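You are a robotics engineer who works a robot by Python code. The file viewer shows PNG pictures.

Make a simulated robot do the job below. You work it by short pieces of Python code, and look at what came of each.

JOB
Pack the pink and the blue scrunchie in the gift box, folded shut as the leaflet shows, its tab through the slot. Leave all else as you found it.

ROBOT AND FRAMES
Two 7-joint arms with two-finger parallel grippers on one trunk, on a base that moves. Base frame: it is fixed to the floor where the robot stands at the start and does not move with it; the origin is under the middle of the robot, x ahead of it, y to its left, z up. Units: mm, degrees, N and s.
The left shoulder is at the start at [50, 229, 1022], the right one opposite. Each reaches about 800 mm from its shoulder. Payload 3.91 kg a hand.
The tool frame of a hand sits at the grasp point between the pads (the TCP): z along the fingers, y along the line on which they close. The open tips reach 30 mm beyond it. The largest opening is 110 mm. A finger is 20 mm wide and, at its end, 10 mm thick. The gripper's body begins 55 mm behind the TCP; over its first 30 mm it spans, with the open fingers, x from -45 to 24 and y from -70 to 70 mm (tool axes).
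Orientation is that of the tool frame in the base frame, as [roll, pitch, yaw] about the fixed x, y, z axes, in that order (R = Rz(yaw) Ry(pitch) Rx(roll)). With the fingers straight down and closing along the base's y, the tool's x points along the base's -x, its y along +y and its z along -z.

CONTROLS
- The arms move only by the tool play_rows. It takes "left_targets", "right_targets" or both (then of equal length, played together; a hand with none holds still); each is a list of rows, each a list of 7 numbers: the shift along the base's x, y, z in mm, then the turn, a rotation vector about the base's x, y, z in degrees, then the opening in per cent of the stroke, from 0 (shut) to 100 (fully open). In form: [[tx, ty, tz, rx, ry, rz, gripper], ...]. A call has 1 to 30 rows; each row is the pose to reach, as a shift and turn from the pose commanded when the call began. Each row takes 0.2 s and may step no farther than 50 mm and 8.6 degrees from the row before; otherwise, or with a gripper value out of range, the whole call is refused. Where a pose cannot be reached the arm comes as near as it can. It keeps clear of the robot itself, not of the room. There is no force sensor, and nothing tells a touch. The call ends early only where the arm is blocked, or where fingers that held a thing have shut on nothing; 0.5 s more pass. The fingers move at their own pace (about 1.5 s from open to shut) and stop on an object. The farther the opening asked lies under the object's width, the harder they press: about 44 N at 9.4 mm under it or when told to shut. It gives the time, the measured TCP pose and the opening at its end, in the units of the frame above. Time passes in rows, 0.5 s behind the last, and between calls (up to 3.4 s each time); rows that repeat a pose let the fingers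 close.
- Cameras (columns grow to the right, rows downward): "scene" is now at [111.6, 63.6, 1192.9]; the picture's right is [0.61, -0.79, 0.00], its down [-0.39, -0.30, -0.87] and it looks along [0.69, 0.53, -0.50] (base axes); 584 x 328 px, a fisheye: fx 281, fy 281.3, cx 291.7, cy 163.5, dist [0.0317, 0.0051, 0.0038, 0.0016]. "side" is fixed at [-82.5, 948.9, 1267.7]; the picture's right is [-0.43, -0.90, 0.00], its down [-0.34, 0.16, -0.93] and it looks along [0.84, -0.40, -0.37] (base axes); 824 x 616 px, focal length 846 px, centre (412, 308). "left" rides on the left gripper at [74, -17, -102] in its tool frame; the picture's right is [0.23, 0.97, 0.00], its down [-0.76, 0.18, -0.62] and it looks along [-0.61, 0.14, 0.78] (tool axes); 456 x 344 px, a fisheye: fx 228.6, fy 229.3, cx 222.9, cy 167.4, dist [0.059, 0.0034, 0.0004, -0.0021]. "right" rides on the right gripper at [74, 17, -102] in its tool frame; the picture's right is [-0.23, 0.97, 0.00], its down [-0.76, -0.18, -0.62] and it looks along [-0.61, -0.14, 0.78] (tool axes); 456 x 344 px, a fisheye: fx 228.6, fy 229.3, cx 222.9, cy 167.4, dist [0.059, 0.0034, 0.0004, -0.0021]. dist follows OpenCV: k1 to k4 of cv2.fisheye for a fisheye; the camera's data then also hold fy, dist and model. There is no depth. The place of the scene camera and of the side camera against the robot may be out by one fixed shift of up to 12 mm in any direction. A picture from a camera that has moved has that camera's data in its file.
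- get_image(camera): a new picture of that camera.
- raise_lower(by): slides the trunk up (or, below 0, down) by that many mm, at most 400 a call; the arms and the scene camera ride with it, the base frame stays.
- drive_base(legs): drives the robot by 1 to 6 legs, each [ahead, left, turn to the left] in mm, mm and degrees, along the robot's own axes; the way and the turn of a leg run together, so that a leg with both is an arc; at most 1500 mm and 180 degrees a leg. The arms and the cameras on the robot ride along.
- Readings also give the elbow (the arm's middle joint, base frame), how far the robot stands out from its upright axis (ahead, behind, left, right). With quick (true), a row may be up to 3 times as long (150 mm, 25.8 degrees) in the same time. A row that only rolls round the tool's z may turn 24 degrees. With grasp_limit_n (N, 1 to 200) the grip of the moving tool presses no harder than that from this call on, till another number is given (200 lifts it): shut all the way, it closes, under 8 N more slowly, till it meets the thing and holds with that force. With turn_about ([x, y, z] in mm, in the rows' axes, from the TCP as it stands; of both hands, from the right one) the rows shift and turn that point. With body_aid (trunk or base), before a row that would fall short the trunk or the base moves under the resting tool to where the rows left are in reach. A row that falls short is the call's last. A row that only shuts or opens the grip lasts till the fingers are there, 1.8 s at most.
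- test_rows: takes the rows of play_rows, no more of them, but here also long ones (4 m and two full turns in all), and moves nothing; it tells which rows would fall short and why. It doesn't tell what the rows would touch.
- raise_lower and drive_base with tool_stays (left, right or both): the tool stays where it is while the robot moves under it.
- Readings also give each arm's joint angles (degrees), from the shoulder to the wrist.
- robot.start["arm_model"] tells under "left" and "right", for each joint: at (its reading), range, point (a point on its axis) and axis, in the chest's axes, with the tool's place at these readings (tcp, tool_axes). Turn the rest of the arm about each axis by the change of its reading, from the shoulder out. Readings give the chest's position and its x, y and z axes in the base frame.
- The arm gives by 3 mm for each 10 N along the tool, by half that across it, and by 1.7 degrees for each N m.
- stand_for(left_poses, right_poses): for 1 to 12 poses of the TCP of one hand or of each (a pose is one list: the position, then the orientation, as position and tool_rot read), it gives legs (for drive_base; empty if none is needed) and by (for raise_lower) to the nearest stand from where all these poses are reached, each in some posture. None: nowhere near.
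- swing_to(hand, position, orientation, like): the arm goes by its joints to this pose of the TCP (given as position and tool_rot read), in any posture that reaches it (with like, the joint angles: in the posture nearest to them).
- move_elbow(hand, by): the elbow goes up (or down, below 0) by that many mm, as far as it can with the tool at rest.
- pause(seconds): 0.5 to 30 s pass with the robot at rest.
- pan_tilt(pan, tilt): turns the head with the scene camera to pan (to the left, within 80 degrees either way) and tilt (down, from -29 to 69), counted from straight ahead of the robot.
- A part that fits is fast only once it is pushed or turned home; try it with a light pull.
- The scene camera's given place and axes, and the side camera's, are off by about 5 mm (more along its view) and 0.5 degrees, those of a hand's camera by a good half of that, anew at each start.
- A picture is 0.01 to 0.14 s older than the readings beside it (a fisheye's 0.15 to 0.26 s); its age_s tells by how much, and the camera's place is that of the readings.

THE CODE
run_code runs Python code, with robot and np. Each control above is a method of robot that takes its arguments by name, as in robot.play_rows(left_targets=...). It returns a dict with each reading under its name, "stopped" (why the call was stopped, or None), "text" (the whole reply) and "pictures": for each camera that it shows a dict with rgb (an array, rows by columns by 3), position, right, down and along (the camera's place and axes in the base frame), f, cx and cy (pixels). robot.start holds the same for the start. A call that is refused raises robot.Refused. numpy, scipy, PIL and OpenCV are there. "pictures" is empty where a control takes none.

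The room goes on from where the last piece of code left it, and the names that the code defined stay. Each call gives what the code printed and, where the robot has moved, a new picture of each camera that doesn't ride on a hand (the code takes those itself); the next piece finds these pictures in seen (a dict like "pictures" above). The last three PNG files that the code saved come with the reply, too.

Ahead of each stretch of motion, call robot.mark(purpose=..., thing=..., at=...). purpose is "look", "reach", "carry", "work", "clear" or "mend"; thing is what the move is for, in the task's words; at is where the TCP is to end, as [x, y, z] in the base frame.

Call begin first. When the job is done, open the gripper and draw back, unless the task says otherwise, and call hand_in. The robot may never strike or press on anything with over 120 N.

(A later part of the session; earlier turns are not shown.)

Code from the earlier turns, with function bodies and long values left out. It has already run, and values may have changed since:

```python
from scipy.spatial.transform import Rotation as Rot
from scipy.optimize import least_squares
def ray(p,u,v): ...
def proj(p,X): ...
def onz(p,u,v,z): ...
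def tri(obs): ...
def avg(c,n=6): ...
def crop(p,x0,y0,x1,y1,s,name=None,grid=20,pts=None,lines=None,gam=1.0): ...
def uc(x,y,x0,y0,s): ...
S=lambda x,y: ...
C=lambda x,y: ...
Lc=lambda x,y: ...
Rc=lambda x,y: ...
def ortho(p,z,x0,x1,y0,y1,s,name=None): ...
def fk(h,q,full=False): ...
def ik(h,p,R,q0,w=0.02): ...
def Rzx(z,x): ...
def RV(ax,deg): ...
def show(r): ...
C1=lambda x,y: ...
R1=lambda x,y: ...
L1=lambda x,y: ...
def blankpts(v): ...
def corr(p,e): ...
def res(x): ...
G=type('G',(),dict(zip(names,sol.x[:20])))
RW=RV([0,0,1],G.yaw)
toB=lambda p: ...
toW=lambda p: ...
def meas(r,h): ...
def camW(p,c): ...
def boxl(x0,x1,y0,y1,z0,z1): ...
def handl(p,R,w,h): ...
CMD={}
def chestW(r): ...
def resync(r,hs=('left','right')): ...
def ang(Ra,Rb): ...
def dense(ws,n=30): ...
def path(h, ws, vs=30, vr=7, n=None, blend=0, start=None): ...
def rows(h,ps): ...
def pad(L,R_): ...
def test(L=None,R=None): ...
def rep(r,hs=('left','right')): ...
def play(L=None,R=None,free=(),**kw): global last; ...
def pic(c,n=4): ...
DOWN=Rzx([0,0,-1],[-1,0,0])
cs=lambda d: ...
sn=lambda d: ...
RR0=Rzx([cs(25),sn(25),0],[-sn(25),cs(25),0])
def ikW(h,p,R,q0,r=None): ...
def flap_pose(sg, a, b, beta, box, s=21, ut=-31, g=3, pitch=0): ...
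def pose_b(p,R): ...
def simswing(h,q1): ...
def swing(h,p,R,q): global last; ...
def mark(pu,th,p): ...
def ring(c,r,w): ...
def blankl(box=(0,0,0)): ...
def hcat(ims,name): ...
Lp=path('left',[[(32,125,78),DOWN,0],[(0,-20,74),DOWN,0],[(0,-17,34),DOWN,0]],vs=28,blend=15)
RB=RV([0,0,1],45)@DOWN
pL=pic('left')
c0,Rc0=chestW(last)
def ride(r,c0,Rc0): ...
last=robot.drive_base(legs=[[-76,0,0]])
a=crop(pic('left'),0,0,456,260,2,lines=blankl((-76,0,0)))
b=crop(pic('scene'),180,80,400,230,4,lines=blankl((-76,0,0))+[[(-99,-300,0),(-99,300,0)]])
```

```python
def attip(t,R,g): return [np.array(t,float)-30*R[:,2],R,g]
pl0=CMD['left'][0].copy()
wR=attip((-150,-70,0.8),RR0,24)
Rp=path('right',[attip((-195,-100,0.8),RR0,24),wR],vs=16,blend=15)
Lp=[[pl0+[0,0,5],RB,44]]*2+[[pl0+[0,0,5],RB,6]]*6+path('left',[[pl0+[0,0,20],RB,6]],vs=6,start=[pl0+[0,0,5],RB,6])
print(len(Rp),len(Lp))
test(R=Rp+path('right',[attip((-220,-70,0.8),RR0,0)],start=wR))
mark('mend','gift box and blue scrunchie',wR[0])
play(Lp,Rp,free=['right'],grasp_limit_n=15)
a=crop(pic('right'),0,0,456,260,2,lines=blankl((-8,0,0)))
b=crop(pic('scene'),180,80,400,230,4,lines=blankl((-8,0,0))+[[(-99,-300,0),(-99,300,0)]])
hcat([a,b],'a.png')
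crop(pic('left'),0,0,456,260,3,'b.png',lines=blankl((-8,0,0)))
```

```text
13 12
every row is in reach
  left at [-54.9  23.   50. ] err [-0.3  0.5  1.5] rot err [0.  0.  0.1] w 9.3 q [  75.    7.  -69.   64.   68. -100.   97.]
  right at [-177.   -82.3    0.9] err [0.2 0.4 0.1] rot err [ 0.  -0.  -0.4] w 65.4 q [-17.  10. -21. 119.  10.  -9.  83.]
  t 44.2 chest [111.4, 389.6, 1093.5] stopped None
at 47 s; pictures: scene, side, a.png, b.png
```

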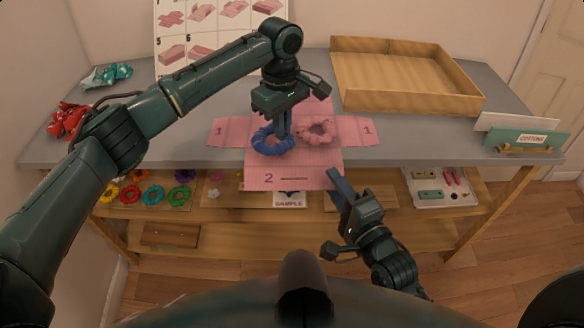

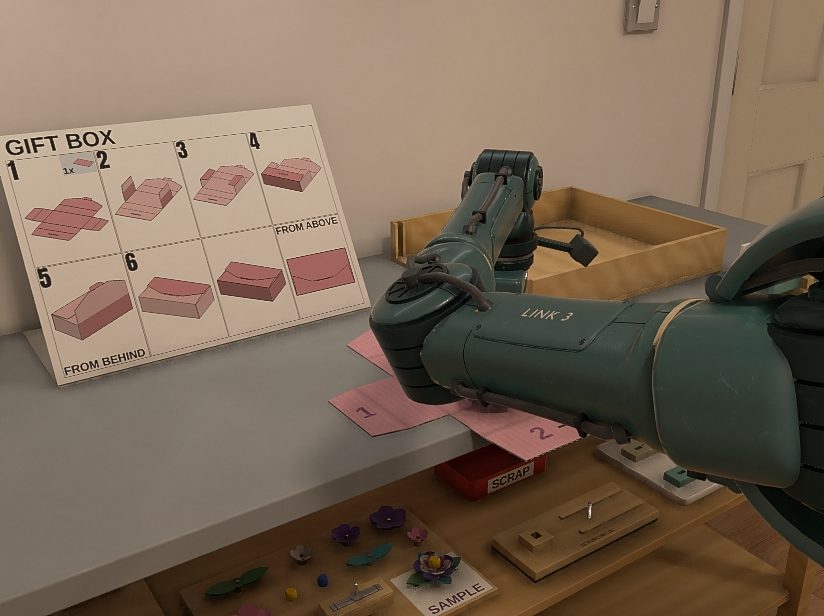

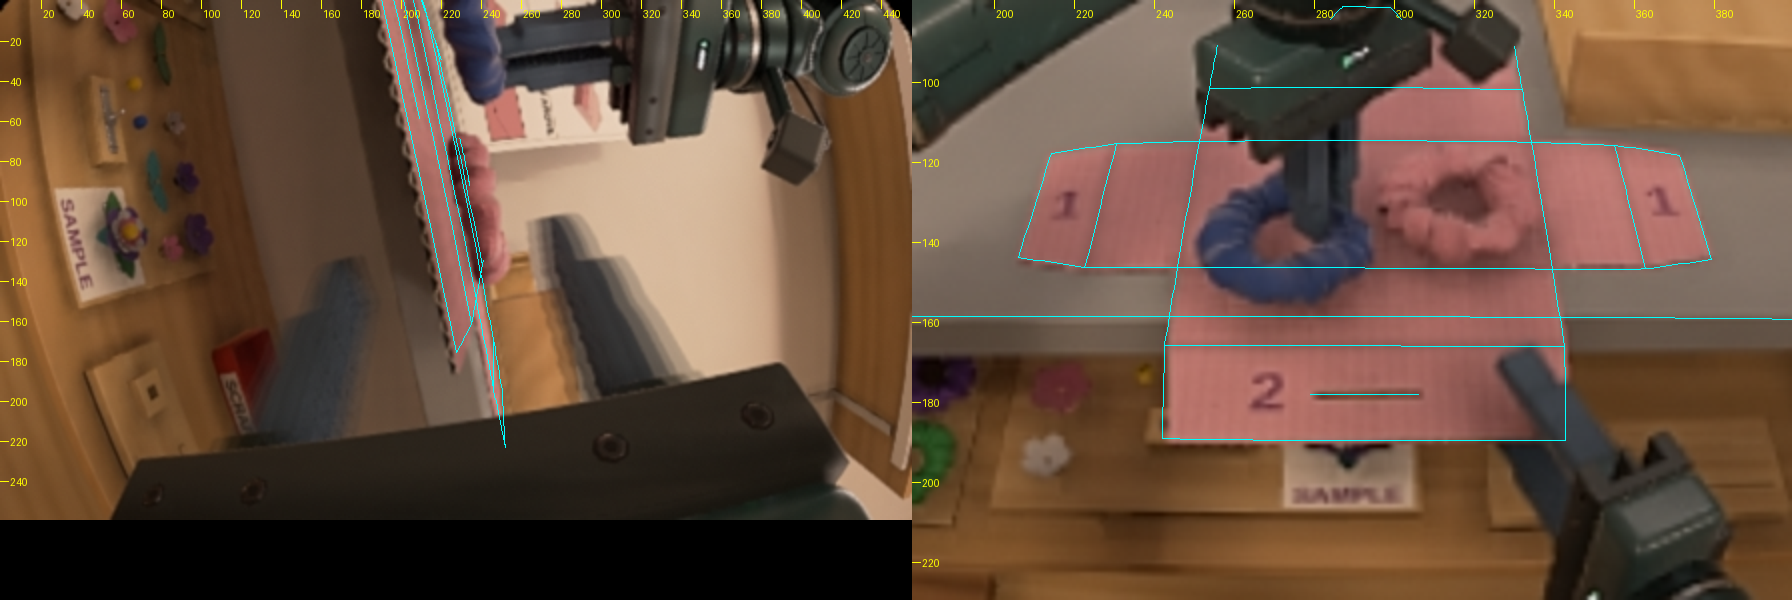

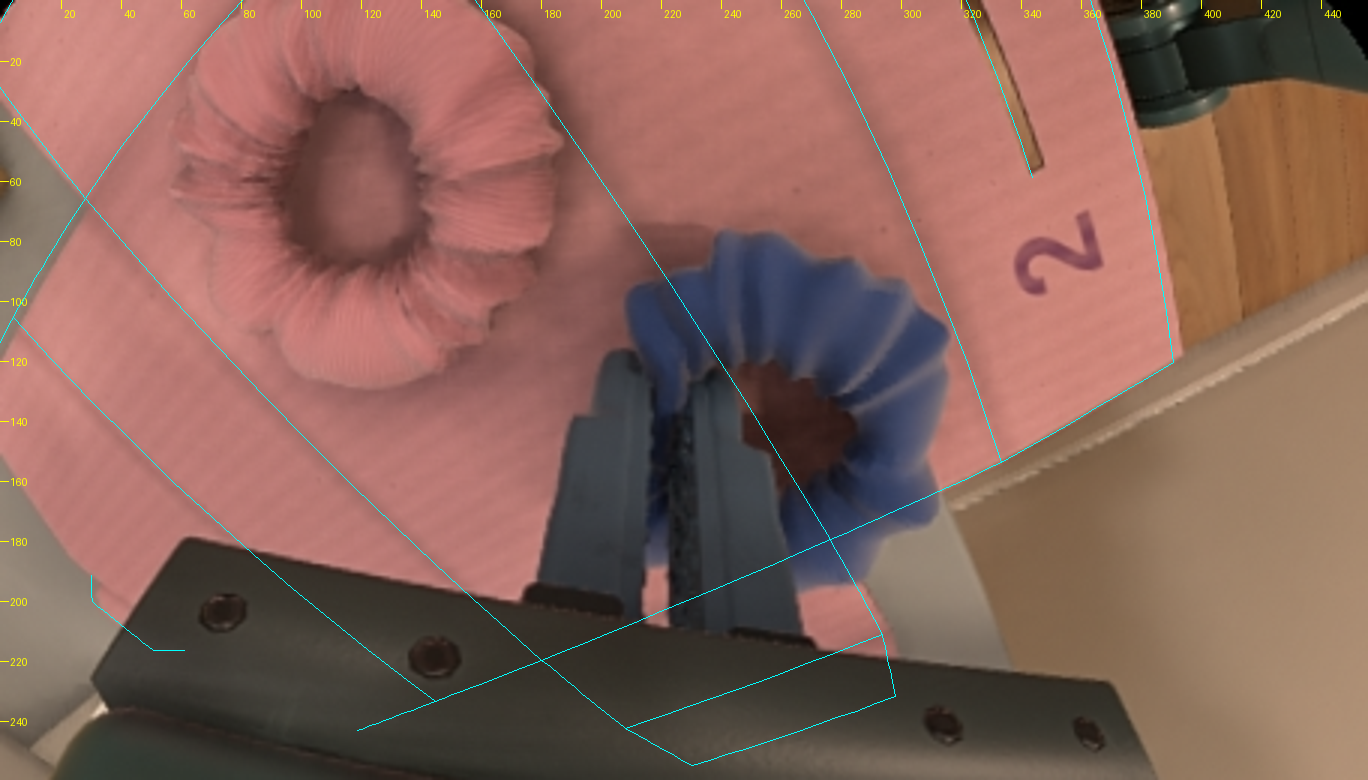

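```python
wR2=attip((-218,-70,0.8),RR0,0)
mark('carry','gift box',wR2[0])
play(R=[[wR[0],RR0,0]],grasp_limit_n=200)
play(R=path('right',[wR2],vs=14),free=['right'])
mark('carry','blue scrunchie',pl0+[0,0,5])
play(L=path('left',[[pl0+[0,0,5.5],RB,6]],vs=8),grasp_limit_n=200)
play(L=[[CMD['left'][0],RB,44]])
mark('work','gift box',pl0)
play(L=path('left',[[pl0+[0,0,0.3],RB,44]],vs=4))
a=crop(pic('right'),0,0,456,260,2,lines=blankl((-76,0,0)))
b=crop(pic('scene'),180,80,400,230,4,lines=blankl((-76,0,0))+[[(-99,-300,0),(-99,300,0)]])
hcat([a,b],'a.png')
crop(pic('left'),0,0,456,260,3,'b.png',lines=blankl((-76,0,0)))
```

```text
left at [-54.9  23.   50. ] err [-0.3  0.5  1.5] rot err [0.  0.  0.1] w 6.5 q [  75.    7.  -69.   64.   68. -100.   97.]
  right at [-177.   -82.1    0.6] err [ 0.1  0.6 -0.2] rot err [ 0.  -0.  -0.3] w 1.5 q [-17.  10. -21. 119.  10.  -9.  83.]
  t 47.4 chest [111.4, 389.6, 1093.5] stopped None
  left at [-54.8  22.9  49.8] err [-0.2  0.5  1.3] rot err [0.  0.  0.1] w 6.5 q [  75.    7.  -69.   64.   68. -100.   97.]
  right at [-243.   -83.8    0.5] err [ 2.2 -1.1 -0.3] rot err [-0.1 -0.  -0.4] w 1.5 q [-29.  14. -23. 126. -29.  -5. 118.]
  t 50.0 chest [111.5, 389.5, 1093.5] stopped None
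  left at [-55.6  23.2  35.8] err [-0.9  0.8  1.8] rot err [0.  0.  0.1] w 6.5 q [ 73.   7. -70.  63.  67. -98.  97.]
  right at [-242.8  -83.6    0.6] err [ 2.  -0.7 -0.2] rot err [ 0.  -0.  -0.4] w 1.5 q [-29.  14. -23. 126. -29.  -5. 118.]
  t 51.1 chest [111.4, 389.6, 1093.5] stopped None
  left at [-55.6  23.1  35.7] err [-0.9  0.7  1.7] rot err [0.  0.  0.1] w 44.3 q [ 73.   7. -70.  63.  67. -98.  97.]
  right at [-242.8  -83.6    0.6] err [ 2.  -0.7 -0.2] rot err [ 0.  -0.  -0.4] w 1.5 q [-29.  14. -23. 126. -29.  -5. 118.]
  t 51.8 chest [111.4, 389.6, 1093.5] stopped None
  left at [-55.9  22.   31.2] err [-1.2 -0.5  2.4] rot err [0.  0.  0.1] w 44.3 q [ 73.   7. -70.  63.  66. -98.  97.]
  right at [-242.8  -83.6    0.4] err [ 2.  -0.7 -0.4] rot err [ 0.  -0.  -0.4] w 1.5 q [-29.  14. -23. 126. -29.  -5. 118.]
  t 52.7 chest [111.3, 389.6, 1093.6] stopped None
at 53 s; pictures: scene, side, a.png, b.png
```

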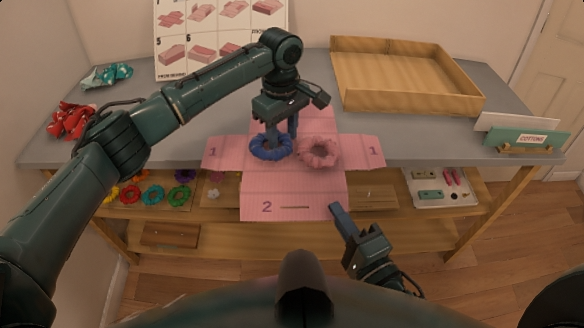

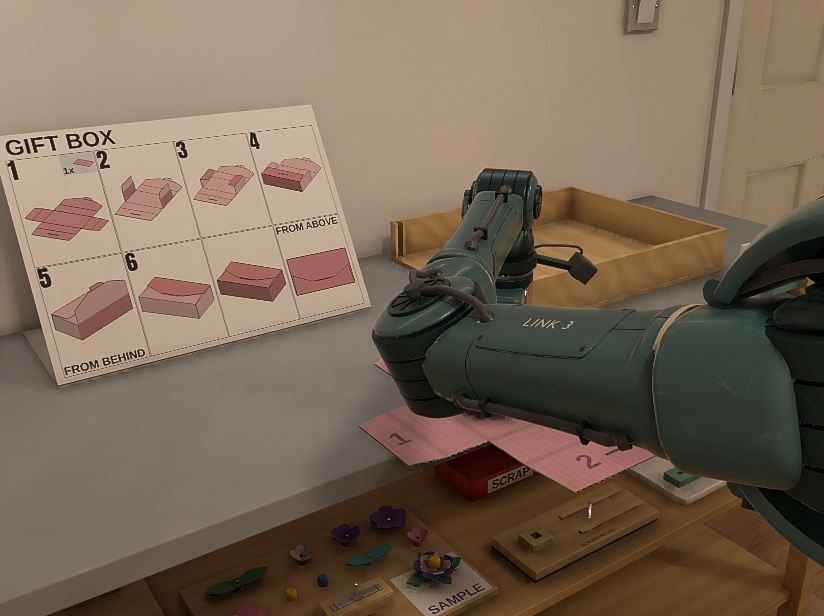

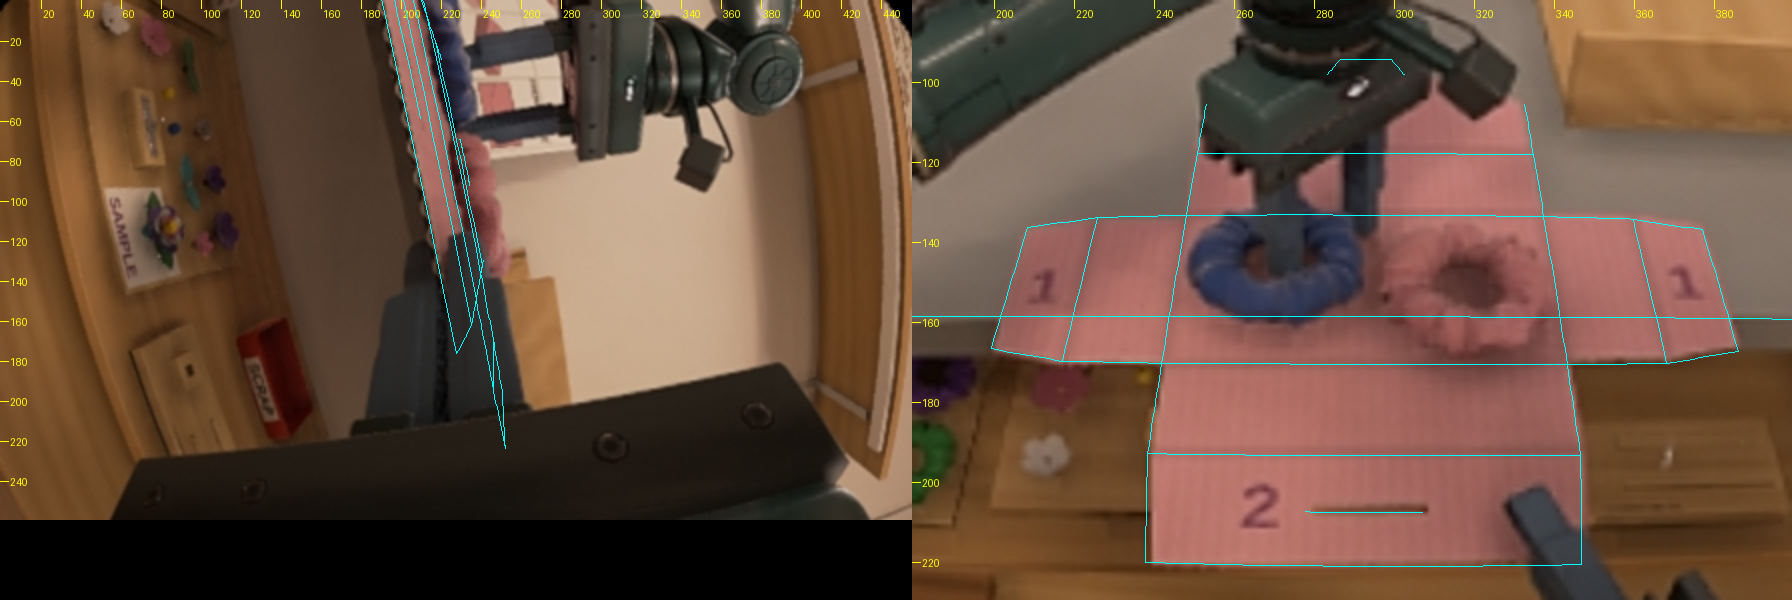

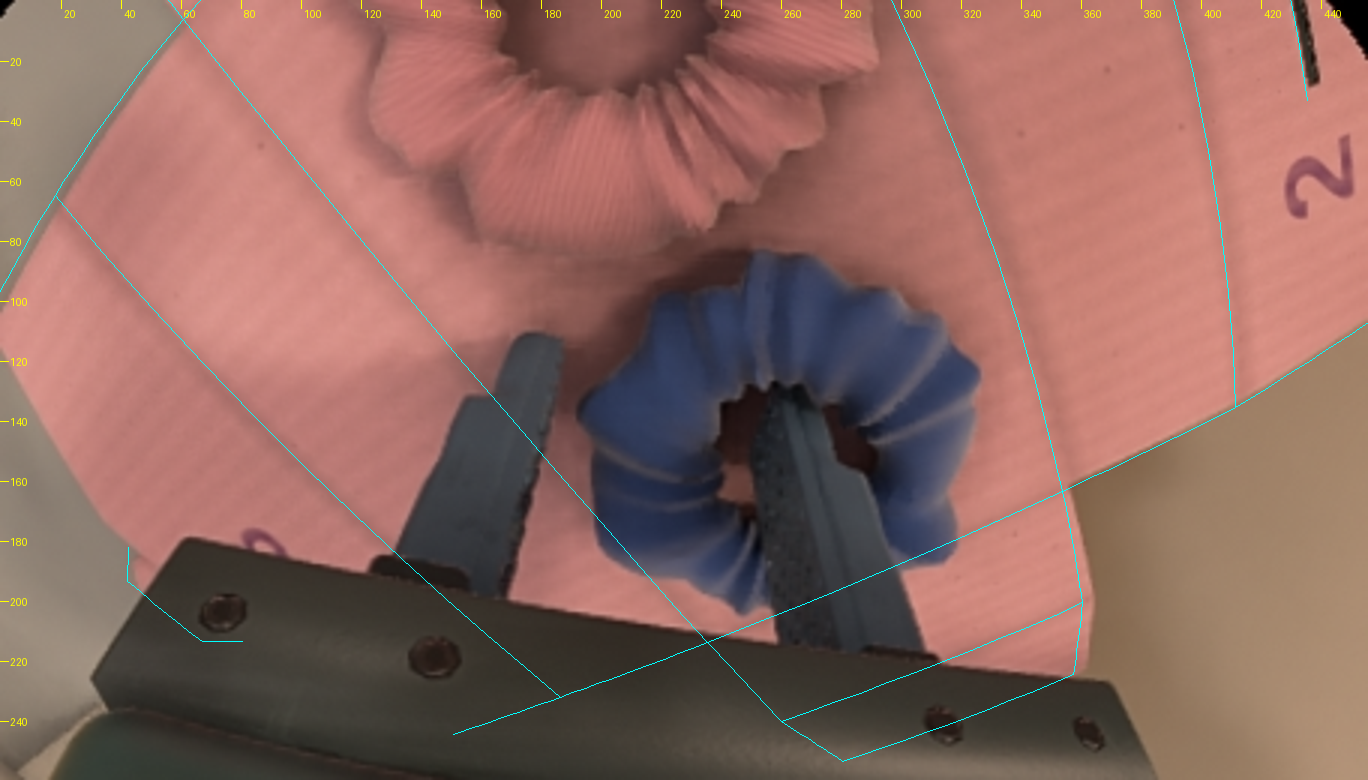

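```python
W0=0.8  # mid-plane of the card lying on the table
ST=dict(u=-76.,v=-1.5,yaw=.5,w=W0,pitch=0.,roll=0.,aL=0.,bL=0.,aR=0.,bR=0.,a2=0.,b2=0.,a3=0.,b3=0.,c3=0.)
def boxR(s): return RV([0,0,1],s['yaw'])@RV([0,1,0],s['pitch'])@RV([1,0,0],s['roll'])
def boxm(s):
    o={};e=lambda d:np.array([cs(d),sn(d)])
    for sg,n in[(1,'L'),(-1,'R')]:
        c=np.array([G.a,0])+G.h*e(s['a2']);d=e(s['a2']+s['b2']);F=lambda p,v:(-p[0],sg*v,p[1])
        o['baseF'+n]=F((G.a,0),G.b);o['c2'+n]=F(c,G.b);o['f2'+n]=F(c+G.l2*d,G.b2);o['slot'+n]=F(c+G.sl*d,G.sb)
        c=np.array([G.a,0])+G.h*e(s['a3']);d=e(s['a3']+s['b3']);F=lambda p,v:(p[0],sg*v,p[1])
        o['baseB'+n]=F((G.a,0),G.b);o['c3'+n]=F(c,G.b);o['f3'+n]=F(c+G.s3*d,G.b);o['g3'+n]=F(c+G.l3*d,43);o['tab'+n]=F(c+G.l3*d,G.tb)
        o['tip'+n]=F(c+G.l3*d+G.t*e(s['a3']+s['b3']+s['c3']),G.tt)
        c=np.array([G.b,0])+G.hs*e(s['a'+n]);t=c+G.f*e(s['a'+n]+s['b'+n])
        for k,m in[(-1,'F'),(1,'B')]:
            o[n+'w'+m]=(k*(G.a-1),sg*c[0],c[1]);o[n+'1'+m]=(k*G.fa,sg*t[0],t[1])
    R=boxR(s);return {k:R@np.array(p,float)+[s['u'],s['v'],s['w']] for k,p in o.items()}
LN=['baseFL c2L f2L f2R c2R baseFR RwF R1F R1B RwB baseBR c3R f3R g3R g3L f3L c3L baseBL LwB L1B L1F LwF baseFL','tabL tipL tipR tabR','baseFL baseFR baseBR baseBL baseFL','c3L c3R','c2L c2R','LwF LwB','RwF RwB','slotL slotR']
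def bl(s=None,**k):
    B=boxm({**(s or ST),**k});return [[B[n] for n in l.split()] for l in LN]
def fitbox(ob,keys,upd=True):
    def f(x):
        B=boxm({**ST,**dict(zip(keys,x))});return np.concatenate([proj(p,B[k])[0]-uv for p,k,uv in ob])
    r=least_squares(f,[ST[k] for k in keys]);d=dict(zip(keys,r.x.tolist()))
    print({k:round(v,1) for k,v in d.items()},'res',r.fun.round(1).tolist())
    if upd:ST.update(d)
pS=pic('scene');pL=pic('left')
Cs=lambda x,y:uc(x-912,y,180,80,4);Cl=lambda x,y:uc(x,y,0,0,3)
fitbox([(pS,'f2L',Cs(1152,565)),(pS,'f2R',Cs(1588,562)),(pS,'slotR',Cs(1428,509)),(pS,'R1F',Cs(1737,347)),(pS,'L1F',Cs(992,351)),(pS,'R1B',Cs(1701,225)),(pL,'baseBR',Cl(181,24)),(pL,'baseFL',Cl(1070,483)),(pL,'slotL',Cl(1314,85))],['u','v','yaw'])
def fp(sg,a,b,beta,s=21,ut=-30,g=3.5,ex=0):
    ph=a+b;U=np.array([1.,0,0]);sv=np.array([0,sg*cs(ph),sn(ph)]);s2=np.array([0,sg*cs(ph+ex),sn(ph+ex)])
    c=np.array([0,sg*(G.b+G.hs*cs(a)),G.hs*sn(a)])
    tip=c+s*sv+ut*U;R=Rzx(cs(beta)*U-sn(beta)*s2,-(cs(beta)*s2+sn(beta)*U))
    Rb=boxR(ST);return [Rb@(tip-30*R[:,2])+[ST['u'],ST['v'],ST['w']],Rb@R,g]
def interp(fn,keys,n=12):
    out=[]
    for k0,k1 in zip(keys[:-1],keys[1:]):
        for t in np.linspace(0,1,n+1)[1:]: out.append(fn(*(np.array(k0)*(1-t)+np.array(k1)*t)))
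    return out
def sidefold(sg,aov,bov):
    K=[(0,0,25,20,-32,3.5,0),(20,0,25,20,-30,3.5,5),(aov,0,22,21,-28,3.5,5),(92,45,8,23,-28,3.5,5),(90,80,-12,25,-30,3.5,5),(90,bov,-16,27,-30,3.5,5)]
    return interp(lambda *k:fp(sg,*k),K[:3]),interp(lambda *k:fp(sg,*k),K[2:])
g0=fp(-1,0,0,25,20,-32,20);print(g0[0])
app=[attip((-222,-100,W0),RR0,20),attip((-190,-185,W0),RR0,20),attip((-140,-186,W0),RR0,20),g0]
f1,f2=sidefold(-1,110,110)
allw=app+f1[2::3]+f2[2::3]
print(robot.test_rows(right_targets=rows('right',allw))['text'])
q=last['right_joint angles']
for w_ in allw[::2]:
    q,e,el=ikW('right',w_[0],w_[1],q);print(q,round(e,1),el,'cam',w_[0]+w_[1]@[74,17,-102])
```

```text
{'u': -76.9, 'v': -0.6, 'yaw': 1.0} res [0.1, 0.4, 0.5, -0.1, 0.4, 0.7, 0.8, -0.0, -0.0, 0.7, 0.2, 0.3, -0.6, -0.0, 0.6, 0.7, -0.4, 0.6]
[-132.8 -187.4    0.8]
right hand would fall short: row 21, 22, 23, 24 (row 21: the arm would meet the robot's body; short by 1.0 mm and 92.0 degrees; another posture of the arm reaches the last pose; with body_aid the robot looks for a place from which the rows are in reach)
[-31.6  18.3 -19.1 127.9 -26.2  -2.5 120.8] 0.0 [-691.5 -324.4    9.7] cam [-372.9  -88.7   17.8]
[-18.   33.2 -12.9 118.1 -15.4  -0.4 131.4] 0.0 [-614.4 -399.2   17.1] cam [-290.9 -174.7   17.8]
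[ -7.5  37.5 -20.3 115.7 -14.4  -7.3 130.2] 0.0 [-565.8 -415.9   21.5] cam [-256.5 -163.5   22.7]
[ -2.1  44.7 -26.3 120.7 -13.4 -18.7 124.9] 0.0 [-542.  -444.5   45. ] cam [-255.6 -158.2   31.8]
[ 14.8  48.7 -40.  129.9  -5.1 -47.5  99.8] 0.0 [-482.1 -456.9   68.9] cam [-254.8 -136.7   51.2]
[ 35.5  30.9 -59.6 128.8 -13.6 -87.7  61.5] 0.0 [-384.  -376.5   54.3] cam [-254.2  -92.    55.3]
[ 43.1  23.3 -74.2 120.8 -26.3 -98.8  43.3] 0.0 [-348.3 -336.6   62.4] cam [-252.1  -81.9   36.9]
[ 45.5  26.6 -81.7 119.9 -33.4 -96.   37.3] 0.0 [-346.1 -352.7   73.4] cam [-247.2 -105.4   24.8]
[ 48.4  31.1 -89.5 119.4 -39.9 -90.3  30.5] 0.0 [-345.7 -374.8   89. ] cam [-238.8 -133.8   17.9]
[ 52.7  37.  -96.7 119.9 -43.9 -80.9  22.3] 0.0 [-346.6 -402.3  112.9] cam [-225.6 -164.1   23.2]
[  57.7   40.6 -101.6  121.2  -42.   -74.4   11.1] 0.0 [-344.1 -418.6  136.2] cam [-215.7 -181.4   41.1]
[  62.3   41.1 -105.2  122.3  -36.5  -73.5   -2.6] 0.0 [-336.1 -421.   152.9] cam [-212.1 -184.3   62.4]
at 53 s; pictures: scene, side
```

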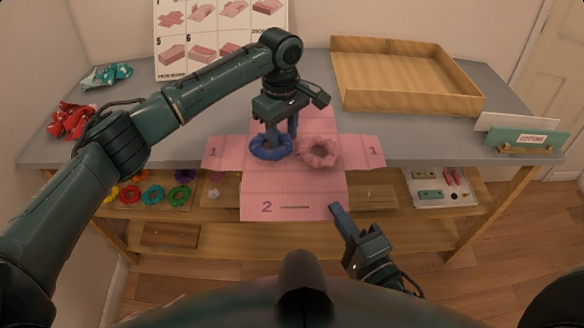

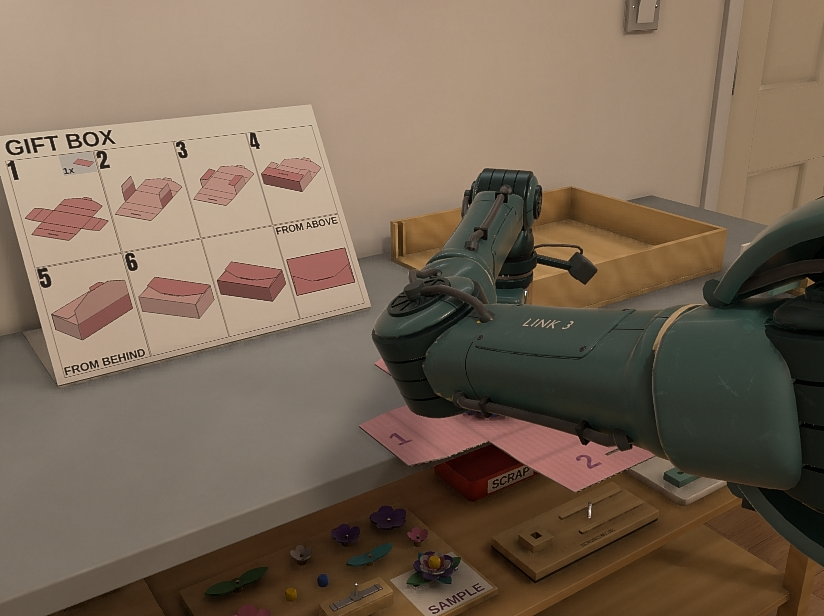

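```python
def rows(h,ps):
    p0,R0,_=CMD[h];out=[];pv=np.zeros(3)
    for p,R,g in ps:
        rv=np.degrees(Rot.from_matrix(R@R0.T).as_rotvec());n=np.linalg.norm(rv)
        if n>1e-6:
            alt=rv*(n-360)/n
            if np.linalg.norm(alt-pv)<np.linalg.norm(rv-pv):rv=alt
        pv=rv;out.append([*map(float,RW@(p-p0)),*map(float,RW@rv),float(np.clip(g/1.1,0,100))])
    return out
def sidefold(sg,aov,bov):
    K=[(0,0,25,20,-32,3.5,0),(20,0,25,20,-30,3.5,5),(aov,0,25,21,-28,3.5,5),(92,45,15,23,-28,3.5,5),(90,80,-11,25,-30,3.5,5),(90,bov,-16,27,-30,3.5,5)]
    return interp(lambda *k:fp(sg,*k),K[:3]),interp(lambda *k:fp(sg,*k),K[2:])
f1,f2=sidefold(-1,110,110)
t=robot.test_rows(right_targets=rows('right',app+f1[2::3]+f2[2::3]))['text'];print(t)
if 'every row' in t:
    mark('reach','gift box, right side flap',g0[0])
    play(R=[[CMD['right'][0],CMD['right'][1],20]]+path('right',app,vs=20,blend=12,start=[CMD['right'][0],CMD['right'][1],20]),free=['right'])
    a=crop(pic('right'),0,0,456,260,2,lines=bl())
    b=crop(pic('scene'),180,80,400,230,4,lines=bl())
    hcat([a,b],'a.png')
```

```text
every row is in reach
  left at [-56.   22.   31.1] err [-1.3 -0.5  2.3] rot err [0.  0.  0.1] w 44.3 q [ 73.   7. -70.  63.  66. -98.  96.]
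  right at [-131.8 -186.1    0.6] err [ 1.   1.3 -0.2] rot err [ 0.  -0.  -0.2] w 20.5 q [ -9.  33. -18. 113. -10.  -2. 128.]
  t 56.0 chest [111.2, 389.6, 1093.5] stopped None
at 56 s; pictures: scene, side, a.png
```

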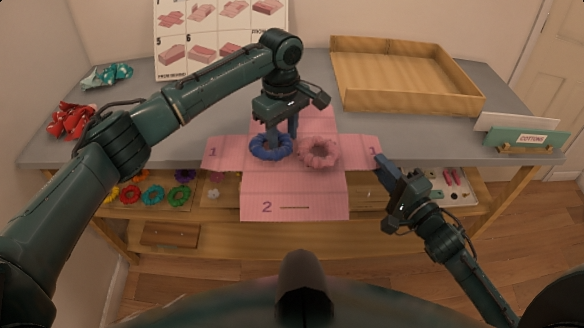

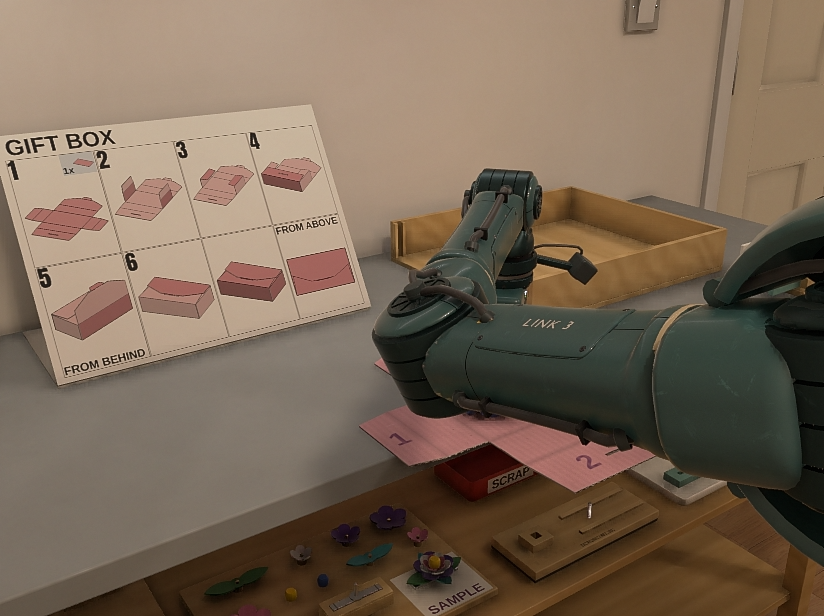

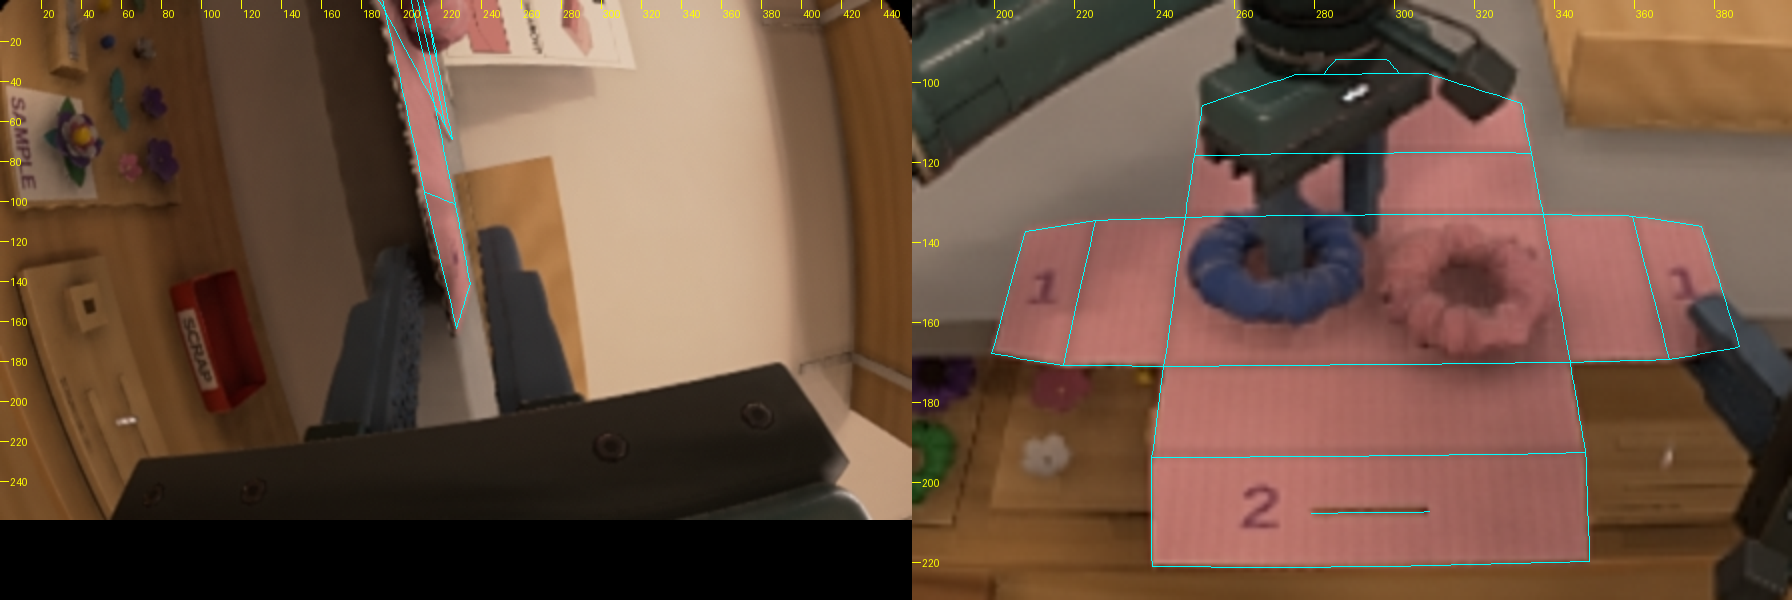

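```python
mark('work','gift box, right side flap',f1[-1][0])
st=[CMD['right'][0],CMD['right'][1],3.5]
play(R=[st]+path('right',f1,vs=14,vr=7,start=st))
def views(hs=('right','left'),win=(170,70,410,230),**k):
    global pS,pL,pR
    pS=pic('scene');pL=pic('left');pR=pic('right');L=bl(**k)
    hcat([crop(pS,*win,4),crop(pS,*win,4,lines=L)],'a.png')
    hcat([crop(pL,0,0,456,280,2,lines=L),crop(pR,0,0,456,280,2,lines=L)],'b.png')
views(aR=110)
```

```text
left at [-55.9  22.   31.1] err [-1.2 -0.5  2.3] rot err [0.  0.  0.1] w 44.3 q [ 73.   7. -70.  63.  66. -98.  97.]
  right at [-129.8  -72.4   80.2] err [ 1.   0.3 -0.5] rot err [-0.1 -0.   0.1] w 2.6 q [  50.   23.  -76.  121.  -14. -104.   52.]
  t 60.5 chest [111.3, 389.5, 1093.2] stopped None
at 60 s; pictures: scene, side, a.png, b.png
```

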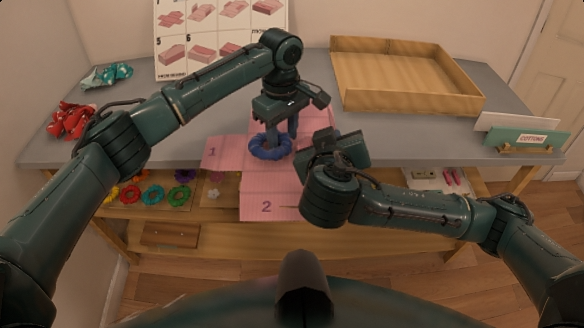

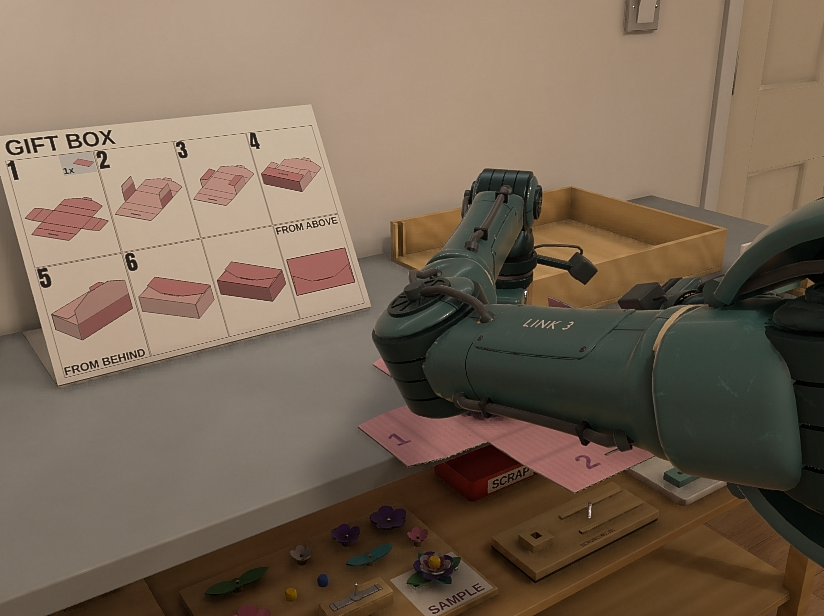

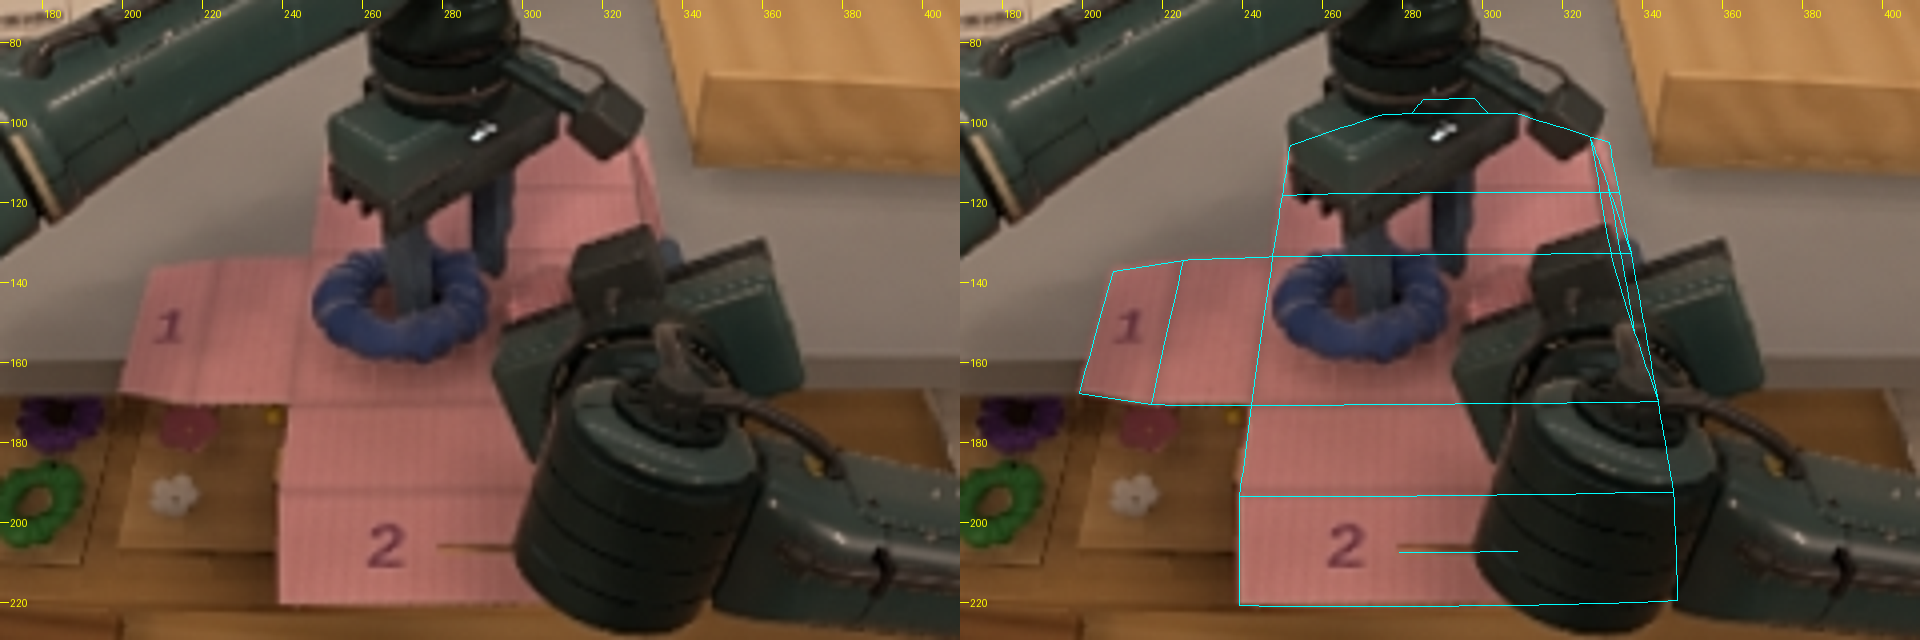

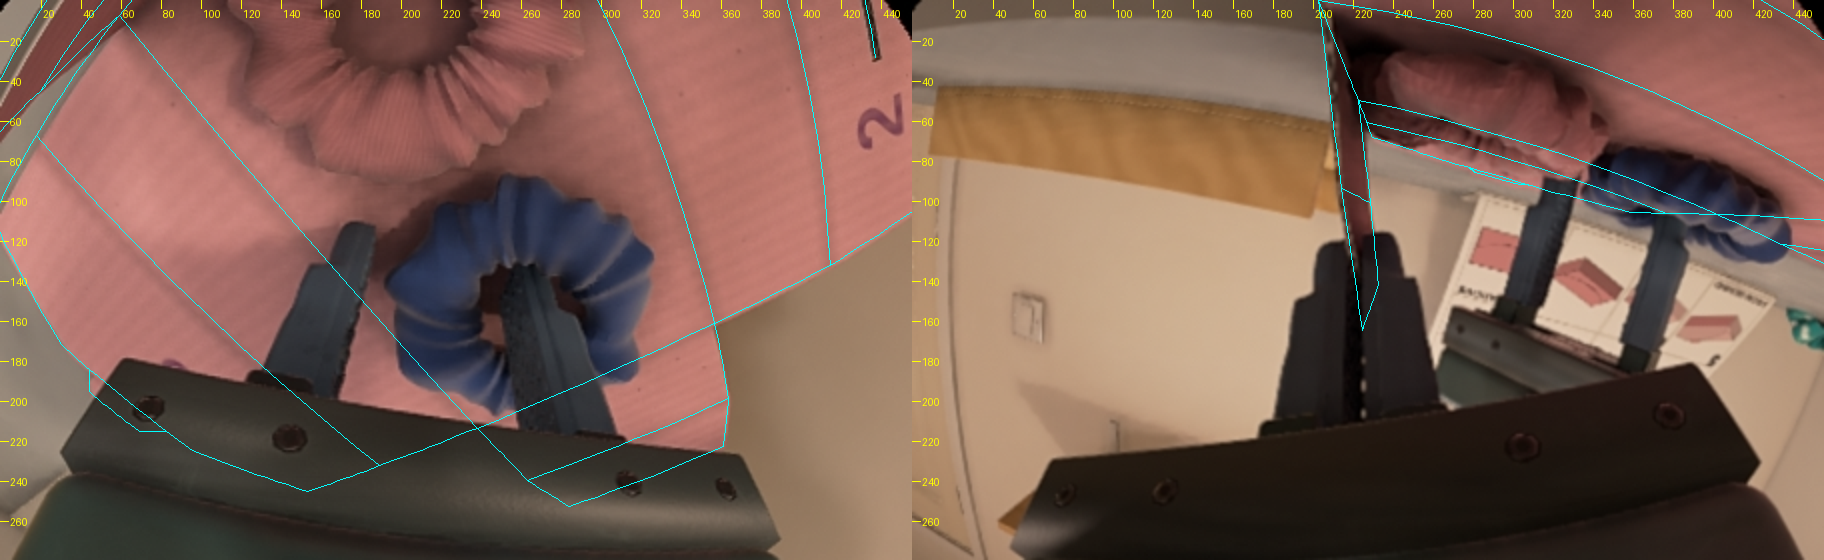

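```python
mark('work','gift box, right side flap',f2[-1][0])
play(R=path('right',f2,vs=12,vr=7))
views(aR=90,bR=110)
```

```text
left at [-55.9  21.7  31.6] err [-1.3 -0.8  2.8] rot err [-0.1 -0.1  0.1] w 44.5 q [ 73.   7. -70.  63.  66. -98.  97.]
  right at [-134.1  -84.9   46. ] err [ 0.1  0.2 -0.9] rot err [ 0.2 -0.1 -0.1] w 3.6 q [  76.   37. -120.  123.  -30.  -79.   -1.]
  t 64.0 chest [111.3, 389.6, 1093.6] stopped None
at 64 s; pictures: scene, side, a.png, b.png
```

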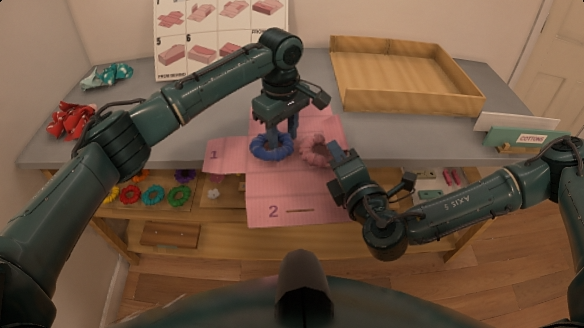

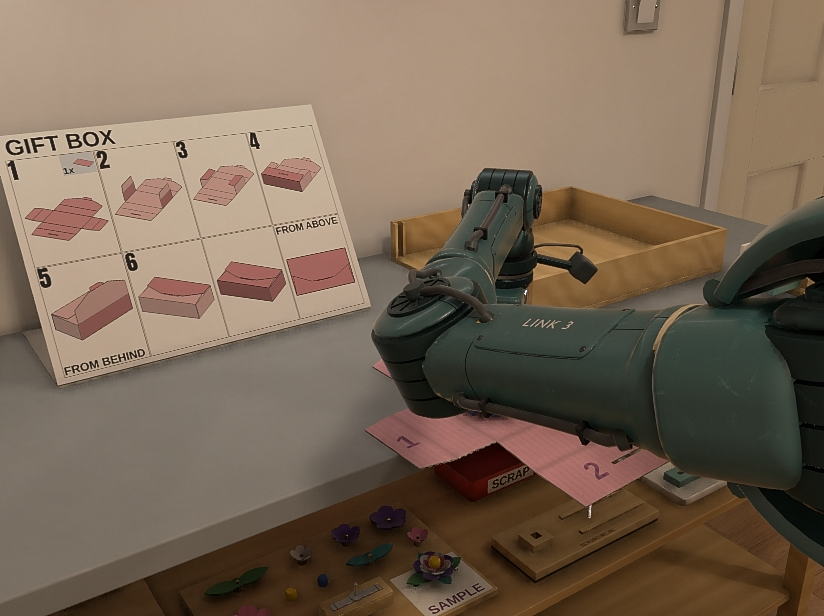

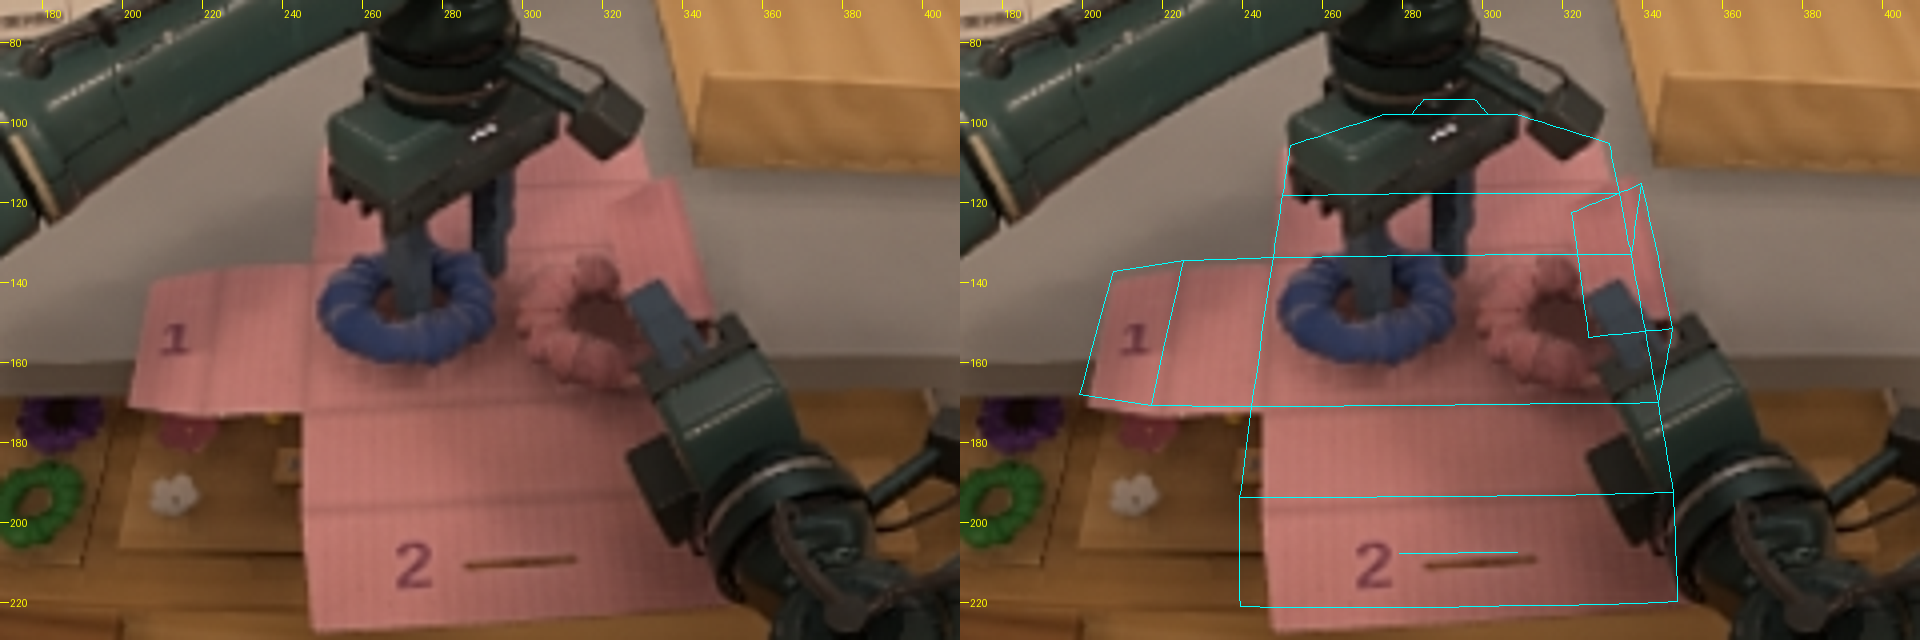

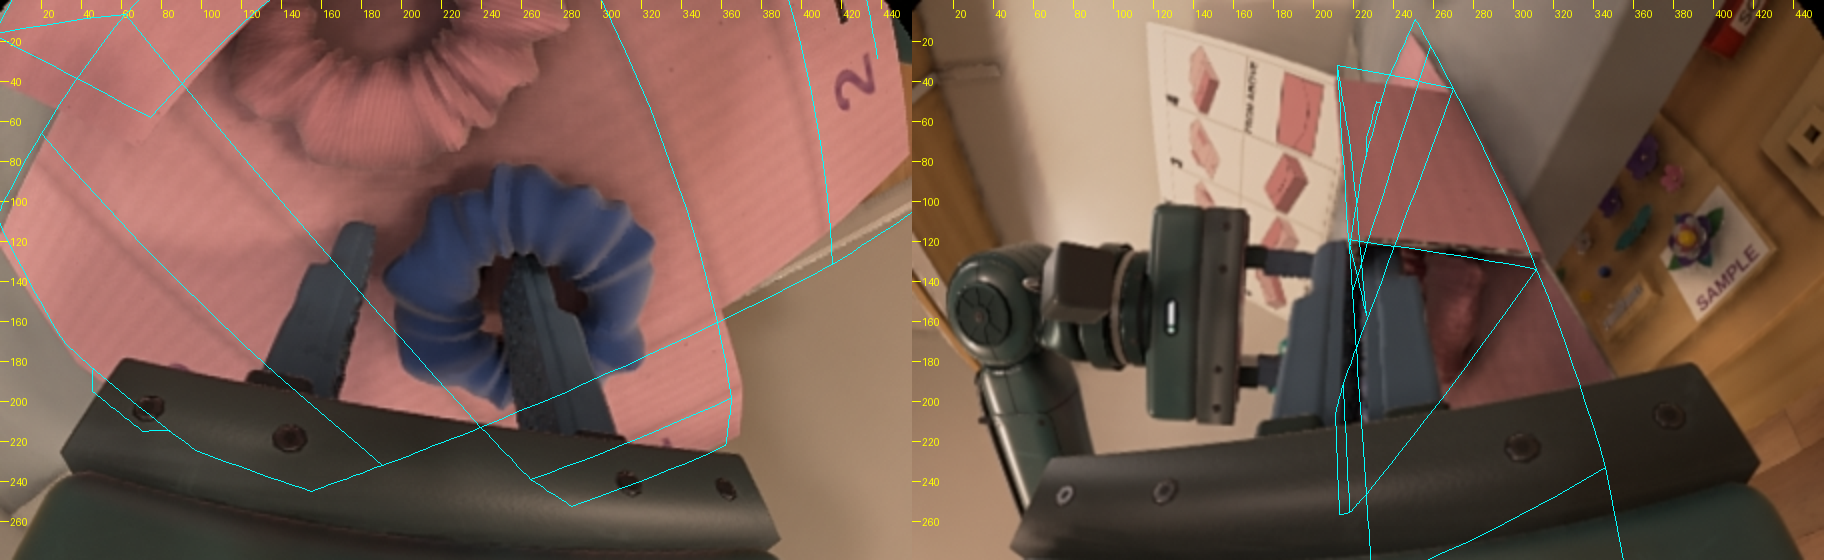

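```python
Cs=lambda x,y:uc(x,y,170,70,4);Cl=lambda x,y:uc(x,y,0,0,2);Cr=lambda x,y:uc(x-912,y,0,0,2)
fitbox([(pS,'f2L',Cs(314,632)),(pS,'slotL',Cs(465,567)),(pS,'slotR',Cs(577,559)),(pS,'L1F',Cs(128,407)),(pS,'L1B',Cs(153,281)),(pS,'baseFL',Cs(303,412)),(pL,'baseFL',Cl(723,308)),(pR,'baseFR',Cr(1537,255))],['u','v','yaw'])
w1=fp(-1,90,90,-14,26,-30,22);w2=[w1[0]-45*w1[1][:,2]+[0,0,5],w1[1],26]
mark('clear','gift box, right side flap',w2[0])
play(R=path('right',[w1,w2],vs=14,vr=7),free=['right'])
views(aR=90,bR=90)
crop(pR,140,0,380,220,6,'c.png',lines=bl(aR=90,bR=90))
```

```text
{'u': -78.7, 'v': -3.2, 'yaw': 3.3} res [-3.5, -3.5, -1.8, -2.1, -0.4, -1.4, -0.9, 0.3, -0.3, 0.6, -0.7, 0.9, 2.8, 0.0, 2.8, -1.7]
  left at [-56.   22.   31.1] err [-1.3 -0.5  2.3] rot err [0.  0.  0.1] w 44.3 q [ 73.   7. -70.  63.  66. -98.  96.]
  right at [-175.4 -100.8   58.5] err [0.6 1.5 0.9] rot err [0.1 0.1 0.2] w 25.3 q [  68.   44. -118.  129.  -46.  -80.   21.]
  t 66.2 chest [111.5, 389.3, 1093.9] stopped None
at 66 s; pictures: scene, side, a.png, b.png, c.png
```

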